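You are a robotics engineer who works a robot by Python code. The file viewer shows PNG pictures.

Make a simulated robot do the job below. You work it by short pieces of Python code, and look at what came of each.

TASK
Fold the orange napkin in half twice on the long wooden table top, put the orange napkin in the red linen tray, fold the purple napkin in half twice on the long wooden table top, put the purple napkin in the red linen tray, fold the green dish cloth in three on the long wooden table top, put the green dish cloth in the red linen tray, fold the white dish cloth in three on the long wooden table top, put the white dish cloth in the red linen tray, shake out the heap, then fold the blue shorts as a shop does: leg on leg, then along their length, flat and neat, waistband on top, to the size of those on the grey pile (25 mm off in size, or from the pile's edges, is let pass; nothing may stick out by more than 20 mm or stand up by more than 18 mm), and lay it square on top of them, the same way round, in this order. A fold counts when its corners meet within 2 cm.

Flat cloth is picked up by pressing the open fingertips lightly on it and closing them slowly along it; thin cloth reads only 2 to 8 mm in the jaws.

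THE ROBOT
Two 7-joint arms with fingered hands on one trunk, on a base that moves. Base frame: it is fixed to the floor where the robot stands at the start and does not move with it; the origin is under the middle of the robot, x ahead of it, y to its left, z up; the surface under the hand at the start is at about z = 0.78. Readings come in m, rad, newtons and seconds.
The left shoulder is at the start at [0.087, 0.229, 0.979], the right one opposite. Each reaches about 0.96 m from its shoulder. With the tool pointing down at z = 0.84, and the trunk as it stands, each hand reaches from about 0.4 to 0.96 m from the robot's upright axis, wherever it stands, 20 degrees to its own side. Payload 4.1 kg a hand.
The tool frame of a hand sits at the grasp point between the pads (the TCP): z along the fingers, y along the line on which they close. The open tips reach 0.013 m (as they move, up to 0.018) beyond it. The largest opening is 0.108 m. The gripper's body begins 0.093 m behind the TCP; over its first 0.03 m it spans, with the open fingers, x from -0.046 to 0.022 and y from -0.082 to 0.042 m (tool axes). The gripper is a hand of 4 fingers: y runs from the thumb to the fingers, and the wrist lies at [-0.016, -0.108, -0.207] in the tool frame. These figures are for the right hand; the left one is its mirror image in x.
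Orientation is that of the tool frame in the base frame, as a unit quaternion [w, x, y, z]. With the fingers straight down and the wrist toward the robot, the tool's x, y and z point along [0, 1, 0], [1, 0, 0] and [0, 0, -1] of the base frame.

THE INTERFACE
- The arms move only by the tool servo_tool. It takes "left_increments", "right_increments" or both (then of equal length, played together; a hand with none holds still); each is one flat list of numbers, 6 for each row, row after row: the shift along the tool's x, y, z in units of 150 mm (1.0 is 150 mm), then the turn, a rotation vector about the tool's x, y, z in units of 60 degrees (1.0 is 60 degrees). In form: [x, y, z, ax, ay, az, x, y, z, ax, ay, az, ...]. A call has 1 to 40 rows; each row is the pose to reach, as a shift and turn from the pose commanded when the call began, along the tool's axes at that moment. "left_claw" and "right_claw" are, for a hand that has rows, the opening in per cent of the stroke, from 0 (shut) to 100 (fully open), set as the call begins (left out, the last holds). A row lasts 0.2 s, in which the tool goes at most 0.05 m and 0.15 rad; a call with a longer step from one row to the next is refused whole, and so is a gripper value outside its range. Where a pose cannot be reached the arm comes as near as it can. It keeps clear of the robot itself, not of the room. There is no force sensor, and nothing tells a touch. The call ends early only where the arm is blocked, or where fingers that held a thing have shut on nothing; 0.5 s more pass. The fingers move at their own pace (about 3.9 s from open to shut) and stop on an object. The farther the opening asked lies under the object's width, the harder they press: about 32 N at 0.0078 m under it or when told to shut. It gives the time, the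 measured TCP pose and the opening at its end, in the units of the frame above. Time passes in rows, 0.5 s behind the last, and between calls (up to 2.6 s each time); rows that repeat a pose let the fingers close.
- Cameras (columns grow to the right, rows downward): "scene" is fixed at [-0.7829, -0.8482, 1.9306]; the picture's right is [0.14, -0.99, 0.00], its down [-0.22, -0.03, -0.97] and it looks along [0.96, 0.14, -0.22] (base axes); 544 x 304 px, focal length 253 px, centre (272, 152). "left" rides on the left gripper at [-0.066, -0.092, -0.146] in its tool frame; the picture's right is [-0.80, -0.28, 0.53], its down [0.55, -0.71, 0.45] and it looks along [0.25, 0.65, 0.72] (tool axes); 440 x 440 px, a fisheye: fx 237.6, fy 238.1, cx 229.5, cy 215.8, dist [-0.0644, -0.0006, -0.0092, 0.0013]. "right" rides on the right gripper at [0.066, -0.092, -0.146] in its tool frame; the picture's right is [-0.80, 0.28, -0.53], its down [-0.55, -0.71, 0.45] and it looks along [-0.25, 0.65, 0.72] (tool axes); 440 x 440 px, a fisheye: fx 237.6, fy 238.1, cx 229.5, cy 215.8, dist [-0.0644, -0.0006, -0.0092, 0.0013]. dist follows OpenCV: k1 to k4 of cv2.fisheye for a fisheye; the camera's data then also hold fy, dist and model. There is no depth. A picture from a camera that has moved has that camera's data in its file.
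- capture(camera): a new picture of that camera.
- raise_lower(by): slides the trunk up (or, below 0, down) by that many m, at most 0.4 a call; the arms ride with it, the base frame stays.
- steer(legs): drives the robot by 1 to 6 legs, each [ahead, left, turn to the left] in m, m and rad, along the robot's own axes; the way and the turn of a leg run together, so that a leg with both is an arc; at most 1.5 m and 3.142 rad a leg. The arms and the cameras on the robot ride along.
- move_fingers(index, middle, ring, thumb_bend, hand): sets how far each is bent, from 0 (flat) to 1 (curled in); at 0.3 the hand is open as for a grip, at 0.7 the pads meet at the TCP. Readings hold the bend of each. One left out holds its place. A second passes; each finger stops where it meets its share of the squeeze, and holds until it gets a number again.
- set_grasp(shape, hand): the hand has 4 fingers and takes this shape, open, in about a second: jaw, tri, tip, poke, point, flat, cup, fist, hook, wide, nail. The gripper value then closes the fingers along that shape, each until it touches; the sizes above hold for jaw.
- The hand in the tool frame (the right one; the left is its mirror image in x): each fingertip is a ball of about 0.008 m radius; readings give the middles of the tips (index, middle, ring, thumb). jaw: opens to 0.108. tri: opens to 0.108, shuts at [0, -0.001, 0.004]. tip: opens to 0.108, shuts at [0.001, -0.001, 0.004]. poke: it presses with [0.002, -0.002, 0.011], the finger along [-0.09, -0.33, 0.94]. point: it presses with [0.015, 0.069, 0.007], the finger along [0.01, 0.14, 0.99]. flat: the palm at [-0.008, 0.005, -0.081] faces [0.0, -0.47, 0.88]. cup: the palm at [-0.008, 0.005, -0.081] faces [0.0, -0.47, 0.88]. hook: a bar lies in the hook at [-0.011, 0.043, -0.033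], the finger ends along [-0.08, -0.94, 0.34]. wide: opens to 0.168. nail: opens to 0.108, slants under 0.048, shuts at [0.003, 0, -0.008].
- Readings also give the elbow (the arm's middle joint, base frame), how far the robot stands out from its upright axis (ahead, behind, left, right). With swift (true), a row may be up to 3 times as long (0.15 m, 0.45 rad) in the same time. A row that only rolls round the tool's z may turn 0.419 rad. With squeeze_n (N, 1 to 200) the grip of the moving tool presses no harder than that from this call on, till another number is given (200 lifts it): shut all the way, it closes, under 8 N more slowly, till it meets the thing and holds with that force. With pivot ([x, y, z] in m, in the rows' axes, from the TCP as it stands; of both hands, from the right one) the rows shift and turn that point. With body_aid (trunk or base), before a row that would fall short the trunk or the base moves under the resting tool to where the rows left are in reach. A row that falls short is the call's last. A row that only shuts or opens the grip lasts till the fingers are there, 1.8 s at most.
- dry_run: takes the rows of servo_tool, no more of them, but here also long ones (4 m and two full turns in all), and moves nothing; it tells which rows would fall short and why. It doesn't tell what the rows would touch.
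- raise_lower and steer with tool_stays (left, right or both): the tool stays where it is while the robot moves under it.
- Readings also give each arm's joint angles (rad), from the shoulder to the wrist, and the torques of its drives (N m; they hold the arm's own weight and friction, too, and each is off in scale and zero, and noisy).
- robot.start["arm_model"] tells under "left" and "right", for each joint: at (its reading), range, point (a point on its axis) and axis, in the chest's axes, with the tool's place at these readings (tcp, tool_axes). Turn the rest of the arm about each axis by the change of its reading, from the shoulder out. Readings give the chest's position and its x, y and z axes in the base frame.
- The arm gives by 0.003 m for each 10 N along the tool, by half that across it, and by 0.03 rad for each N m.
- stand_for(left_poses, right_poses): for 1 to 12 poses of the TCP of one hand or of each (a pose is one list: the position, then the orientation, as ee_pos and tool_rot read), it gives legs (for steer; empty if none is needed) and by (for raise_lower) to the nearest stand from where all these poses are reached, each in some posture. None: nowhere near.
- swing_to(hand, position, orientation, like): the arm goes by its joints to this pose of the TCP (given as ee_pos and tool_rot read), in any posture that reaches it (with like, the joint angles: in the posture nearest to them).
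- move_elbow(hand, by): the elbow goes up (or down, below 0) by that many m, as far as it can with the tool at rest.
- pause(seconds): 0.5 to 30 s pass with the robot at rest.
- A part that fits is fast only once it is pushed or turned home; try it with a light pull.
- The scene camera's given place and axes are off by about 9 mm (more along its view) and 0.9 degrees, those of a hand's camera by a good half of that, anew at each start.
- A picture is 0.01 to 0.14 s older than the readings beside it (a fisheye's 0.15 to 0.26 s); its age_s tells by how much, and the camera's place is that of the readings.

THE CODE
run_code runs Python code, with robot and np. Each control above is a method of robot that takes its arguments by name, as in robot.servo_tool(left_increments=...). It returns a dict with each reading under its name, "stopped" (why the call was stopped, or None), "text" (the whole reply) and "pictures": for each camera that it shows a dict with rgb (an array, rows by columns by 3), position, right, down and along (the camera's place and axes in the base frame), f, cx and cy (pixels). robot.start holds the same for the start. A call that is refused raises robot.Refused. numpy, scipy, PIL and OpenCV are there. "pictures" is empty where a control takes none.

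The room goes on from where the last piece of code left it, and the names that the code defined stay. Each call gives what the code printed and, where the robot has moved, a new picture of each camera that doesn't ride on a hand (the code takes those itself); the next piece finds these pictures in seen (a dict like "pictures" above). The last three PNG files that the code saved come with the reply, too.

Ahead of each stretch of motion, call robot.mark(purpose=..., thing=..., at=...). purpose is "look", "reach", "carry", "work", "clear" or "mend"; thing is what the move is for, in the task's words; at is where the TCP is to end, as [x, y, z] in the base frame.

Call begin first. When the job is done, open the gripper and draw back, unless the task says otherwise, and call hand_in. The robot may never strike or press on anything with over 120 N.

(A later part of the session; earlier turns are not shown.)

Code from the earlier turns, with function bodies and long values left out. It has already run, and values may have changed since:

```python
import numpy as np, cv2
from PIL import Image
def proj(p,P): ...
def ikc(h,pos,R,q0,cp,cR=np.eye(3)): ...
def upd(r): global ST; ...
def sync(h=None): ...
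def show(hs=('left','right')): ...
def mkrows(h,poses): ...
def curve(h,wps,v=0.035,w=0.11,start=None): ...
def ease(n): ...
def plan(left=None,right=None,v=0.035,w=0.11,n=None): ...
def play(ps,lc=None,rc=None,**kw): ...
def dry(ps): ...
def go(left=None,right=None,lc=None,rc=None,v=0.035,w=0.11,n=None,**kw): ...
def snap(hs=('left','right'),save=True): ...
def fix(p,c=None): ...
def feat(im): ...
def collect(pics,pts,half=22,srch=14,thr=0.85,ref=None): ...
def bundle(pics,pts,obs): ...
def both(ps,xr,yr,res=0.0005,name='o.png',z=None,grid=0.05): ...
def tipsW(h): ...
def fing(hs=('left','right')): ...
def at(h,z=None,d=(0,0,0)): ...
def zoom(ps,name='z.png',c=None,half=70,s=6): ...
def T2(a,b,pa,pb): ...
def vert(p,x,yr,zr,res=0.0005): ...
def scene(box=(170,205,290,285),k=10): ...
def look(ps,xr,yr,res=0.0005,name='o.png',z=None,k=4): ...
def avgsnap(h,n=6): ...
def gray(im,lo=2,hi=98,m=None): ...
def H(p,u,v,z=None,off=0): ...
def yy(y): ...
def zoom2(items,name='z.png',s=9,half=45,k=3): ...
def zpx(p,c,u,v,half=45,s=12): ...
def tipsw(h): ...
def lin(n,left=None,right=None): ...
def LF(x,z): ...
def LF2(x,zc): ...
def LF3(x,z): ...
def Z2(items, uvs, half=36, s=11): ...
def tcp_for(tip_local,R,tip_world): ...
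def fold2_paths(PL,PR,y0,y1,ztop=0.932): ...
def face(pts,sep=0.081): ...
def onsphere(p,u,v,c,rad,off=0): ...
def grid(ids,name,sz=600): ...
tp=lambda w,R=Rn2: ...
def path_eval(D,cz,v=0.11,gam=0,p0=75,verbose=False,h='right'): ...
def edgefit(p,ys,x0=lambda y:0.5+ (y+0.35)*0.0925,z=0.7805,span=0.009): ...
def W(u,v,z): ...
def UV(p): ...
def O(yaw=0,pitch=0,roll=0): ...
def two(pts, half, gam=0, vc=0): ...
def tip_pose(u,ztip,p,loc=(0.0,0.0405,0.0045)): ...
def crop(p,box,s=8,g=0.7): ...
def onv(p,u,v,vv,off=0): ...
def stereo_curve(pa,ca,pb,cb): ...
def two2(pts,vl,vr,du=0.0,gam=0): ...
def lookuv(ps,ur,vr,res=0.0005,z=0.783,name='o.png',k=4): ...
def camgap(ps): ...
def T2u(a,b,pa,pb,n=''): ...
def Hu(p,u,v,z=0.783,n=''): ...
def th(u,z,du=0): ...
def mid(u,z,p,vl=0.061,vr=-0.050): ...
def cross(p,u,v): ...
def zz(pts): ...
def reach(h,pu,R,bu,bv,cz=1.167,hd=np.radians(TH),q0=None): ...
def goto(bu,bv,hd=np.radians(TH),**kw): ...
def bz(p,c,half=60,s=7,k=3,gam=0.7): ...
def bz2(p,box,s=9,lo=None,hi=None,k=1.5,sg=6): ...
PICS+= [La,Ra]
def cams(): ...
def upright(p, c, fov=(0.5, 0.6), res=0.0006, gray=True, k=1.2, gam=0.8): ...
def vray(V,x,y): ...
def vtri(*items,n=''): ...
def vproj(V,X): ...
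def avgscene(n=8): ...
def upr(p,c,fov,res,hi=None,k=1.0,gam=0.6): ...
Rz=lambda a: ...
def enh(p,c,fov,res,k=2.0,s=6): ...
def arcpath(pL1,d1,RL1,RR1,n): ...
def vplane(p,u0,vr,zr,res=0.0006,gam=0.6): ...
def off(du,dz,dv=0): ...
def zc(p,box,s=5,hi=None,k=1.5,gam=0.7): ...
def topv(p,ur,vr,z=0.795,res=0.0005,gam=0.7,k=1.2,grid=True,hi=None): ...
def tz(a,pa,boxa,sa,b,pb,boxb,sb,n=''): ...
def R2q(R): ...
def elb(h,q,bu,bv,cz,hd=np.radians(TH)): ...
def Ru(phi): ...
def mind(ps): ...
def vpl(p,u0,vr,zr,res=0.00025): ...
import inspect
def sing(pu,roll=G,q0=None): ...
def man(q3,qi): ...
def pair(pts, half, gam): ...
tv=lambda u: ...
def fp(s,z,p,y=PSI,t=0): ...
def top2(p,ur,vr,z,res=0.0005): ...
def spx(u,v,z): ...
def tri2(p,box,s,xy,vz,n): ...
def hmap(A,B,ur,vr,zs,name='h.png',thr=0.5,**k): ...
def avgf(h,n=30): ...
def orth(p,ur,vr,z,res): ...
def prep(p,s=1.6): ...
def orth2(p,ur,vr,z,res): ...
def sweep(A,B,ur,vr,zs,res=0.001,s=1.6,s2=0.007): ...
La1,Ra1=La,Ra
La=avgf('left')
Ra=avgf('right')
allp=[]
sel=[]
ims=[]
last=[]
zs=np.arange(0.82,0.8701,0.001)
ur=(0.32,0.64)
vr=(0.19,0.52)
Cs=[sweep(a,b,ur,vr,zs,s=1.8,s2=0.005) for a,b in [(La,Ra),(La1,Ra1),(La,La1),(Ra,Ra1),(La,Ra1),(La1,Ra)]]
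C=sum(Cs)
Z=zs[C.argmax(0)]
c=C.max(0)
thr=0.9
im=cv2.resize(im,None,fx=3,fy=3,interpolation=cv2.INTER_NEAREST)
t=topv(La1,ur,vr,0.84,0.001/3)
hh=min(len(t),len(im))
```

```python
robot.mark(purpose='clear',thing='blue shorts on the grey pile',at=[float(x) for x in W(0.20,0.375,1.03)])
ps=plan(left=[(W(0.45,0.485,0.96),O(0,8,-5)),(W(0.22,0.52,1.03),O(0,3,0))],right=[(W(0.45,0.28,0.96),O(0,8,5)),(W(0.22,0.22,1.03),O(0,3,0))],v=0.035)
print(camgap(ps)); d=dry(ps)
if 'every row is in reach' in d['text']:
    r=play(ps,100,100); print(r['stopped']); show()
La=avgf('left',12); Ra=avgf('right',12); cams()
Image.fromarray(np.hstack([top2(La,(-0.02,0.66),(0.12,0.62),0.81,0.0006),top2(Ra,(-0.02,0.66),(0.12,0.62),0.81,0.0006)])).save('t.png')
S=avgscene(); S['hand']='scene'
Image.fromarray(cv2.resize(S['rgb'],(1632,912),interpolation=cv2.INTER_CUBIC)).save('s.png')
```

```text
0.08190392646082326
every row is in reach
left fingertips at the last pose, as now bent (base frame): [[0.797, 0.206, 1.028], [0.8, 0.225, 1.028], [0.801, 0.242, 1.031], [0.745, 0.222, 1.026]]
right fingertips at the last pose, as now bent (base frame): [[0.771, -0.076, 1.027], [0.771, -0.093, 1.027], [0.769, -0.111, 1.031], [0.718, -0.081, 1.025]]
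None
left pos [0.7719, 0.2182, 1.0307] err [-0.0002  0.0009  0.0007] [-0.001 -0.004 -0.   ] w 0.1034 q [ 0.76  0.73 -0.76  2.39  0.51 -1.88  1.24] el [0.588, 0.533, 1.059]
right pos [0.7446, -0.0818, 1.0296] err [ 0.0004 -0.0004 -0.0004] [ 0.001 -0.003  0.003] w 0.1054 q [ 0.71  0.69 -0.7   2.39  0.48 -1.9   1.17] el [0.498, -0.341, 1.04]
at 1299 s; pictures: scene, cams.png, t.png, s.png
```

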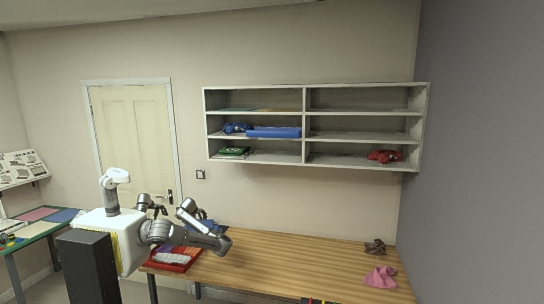

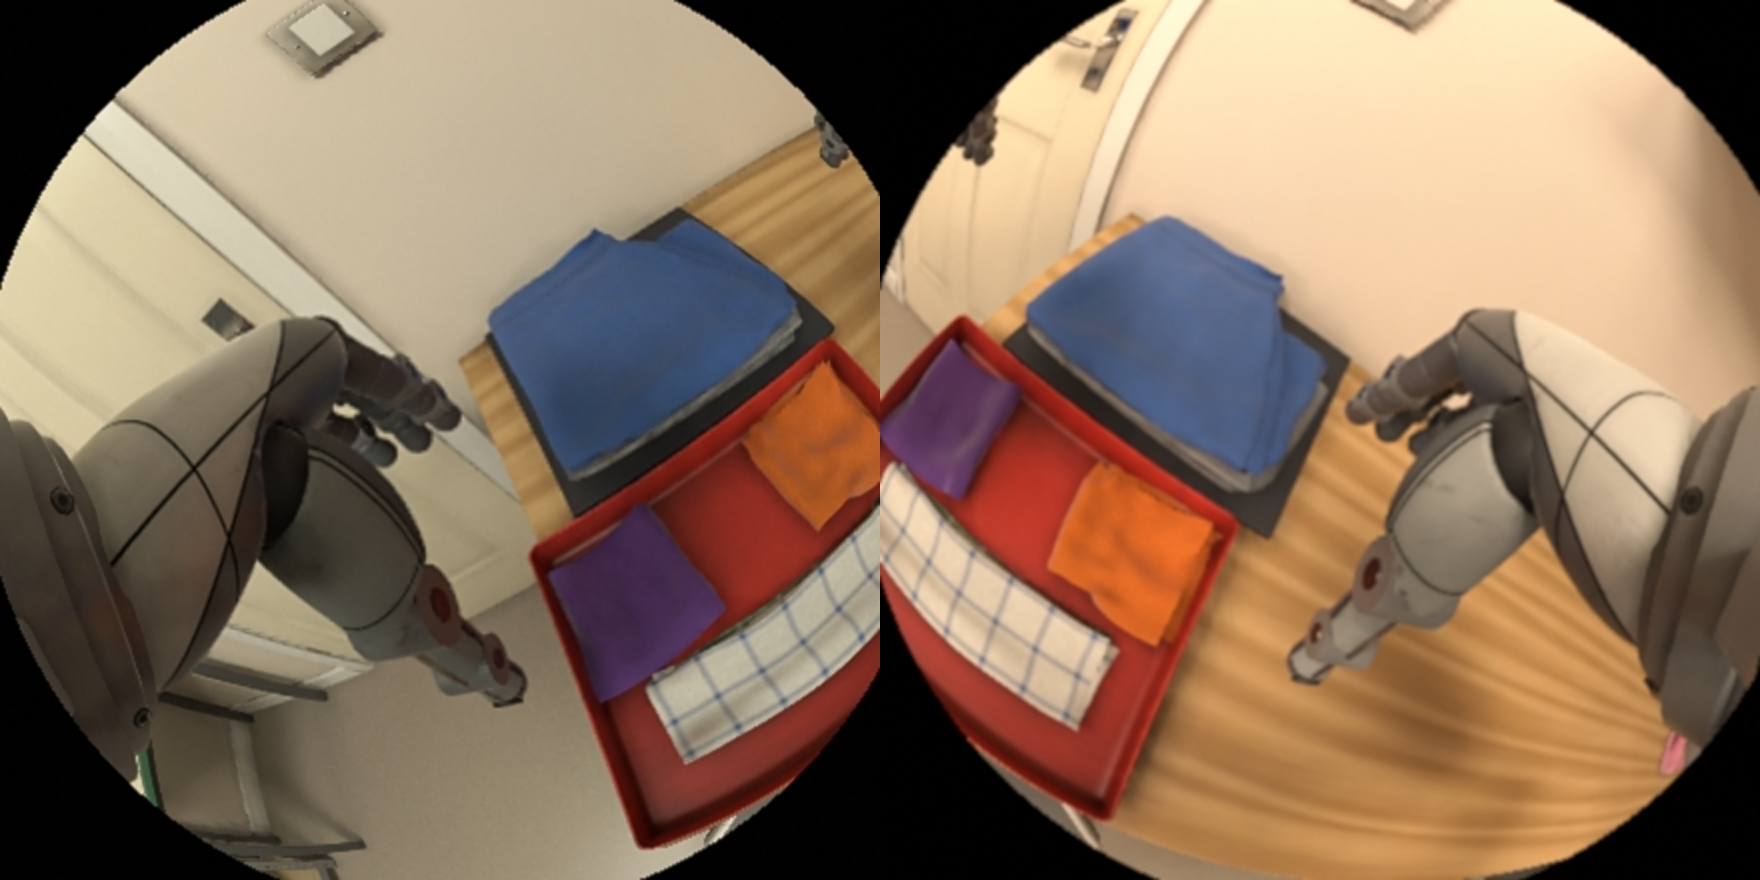

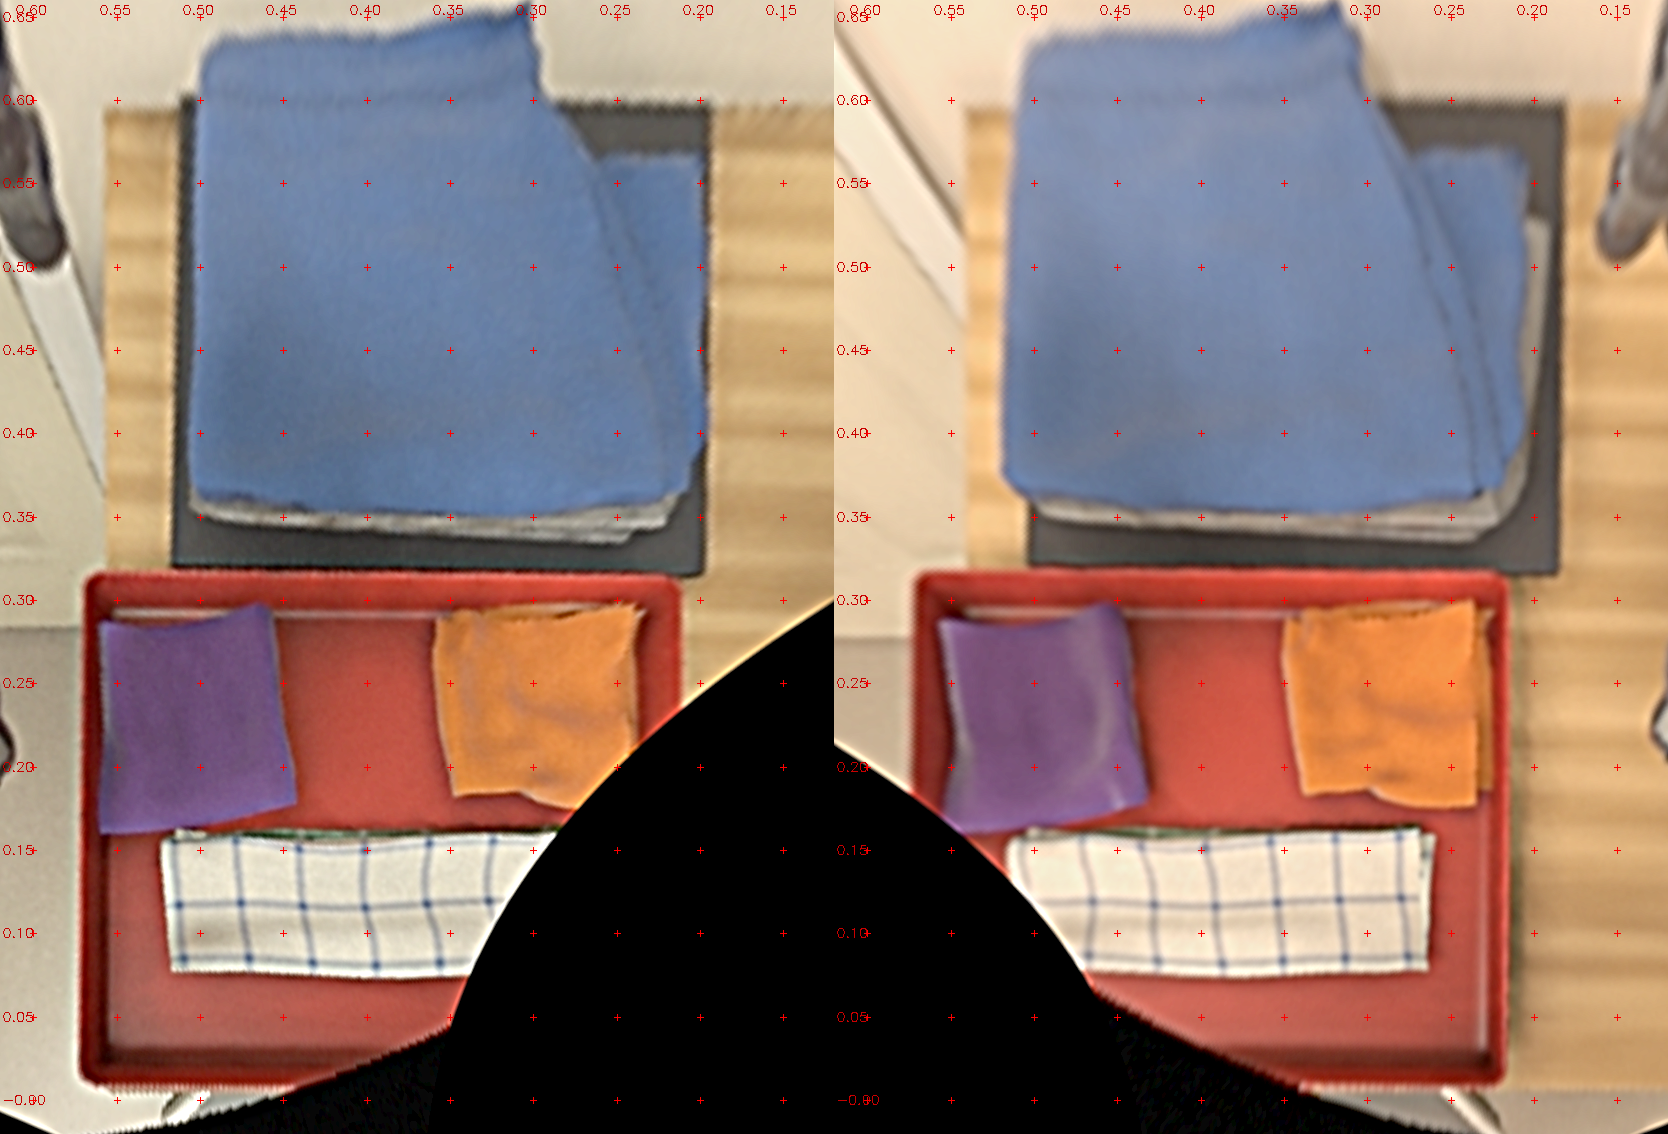

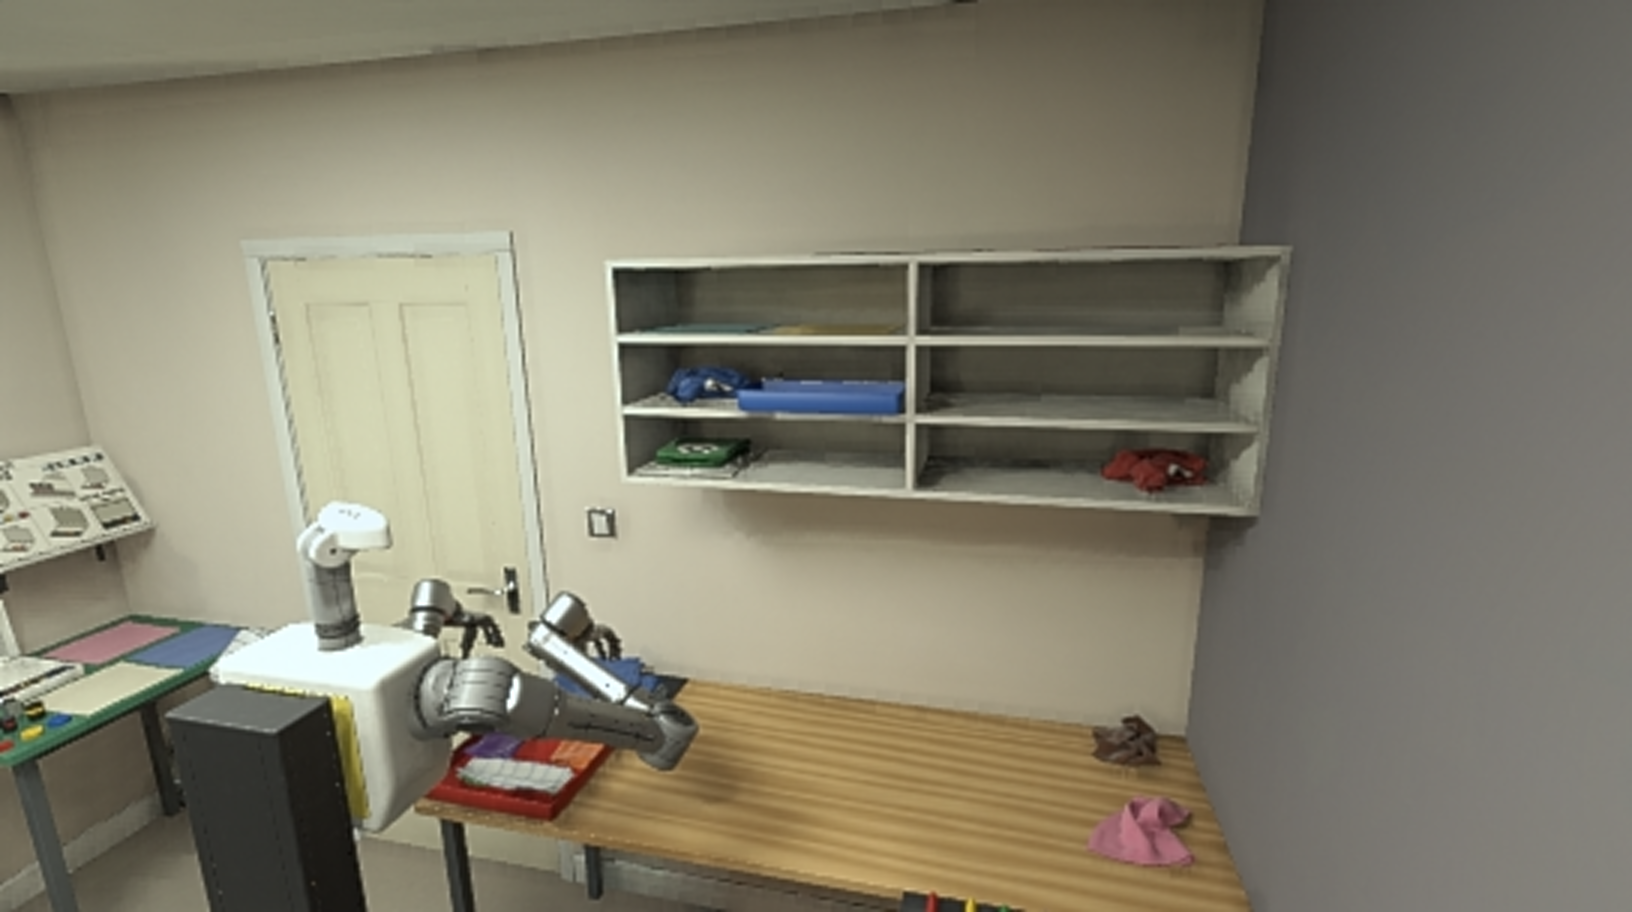

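Request:
hand_in()

```text
Handed in.
```

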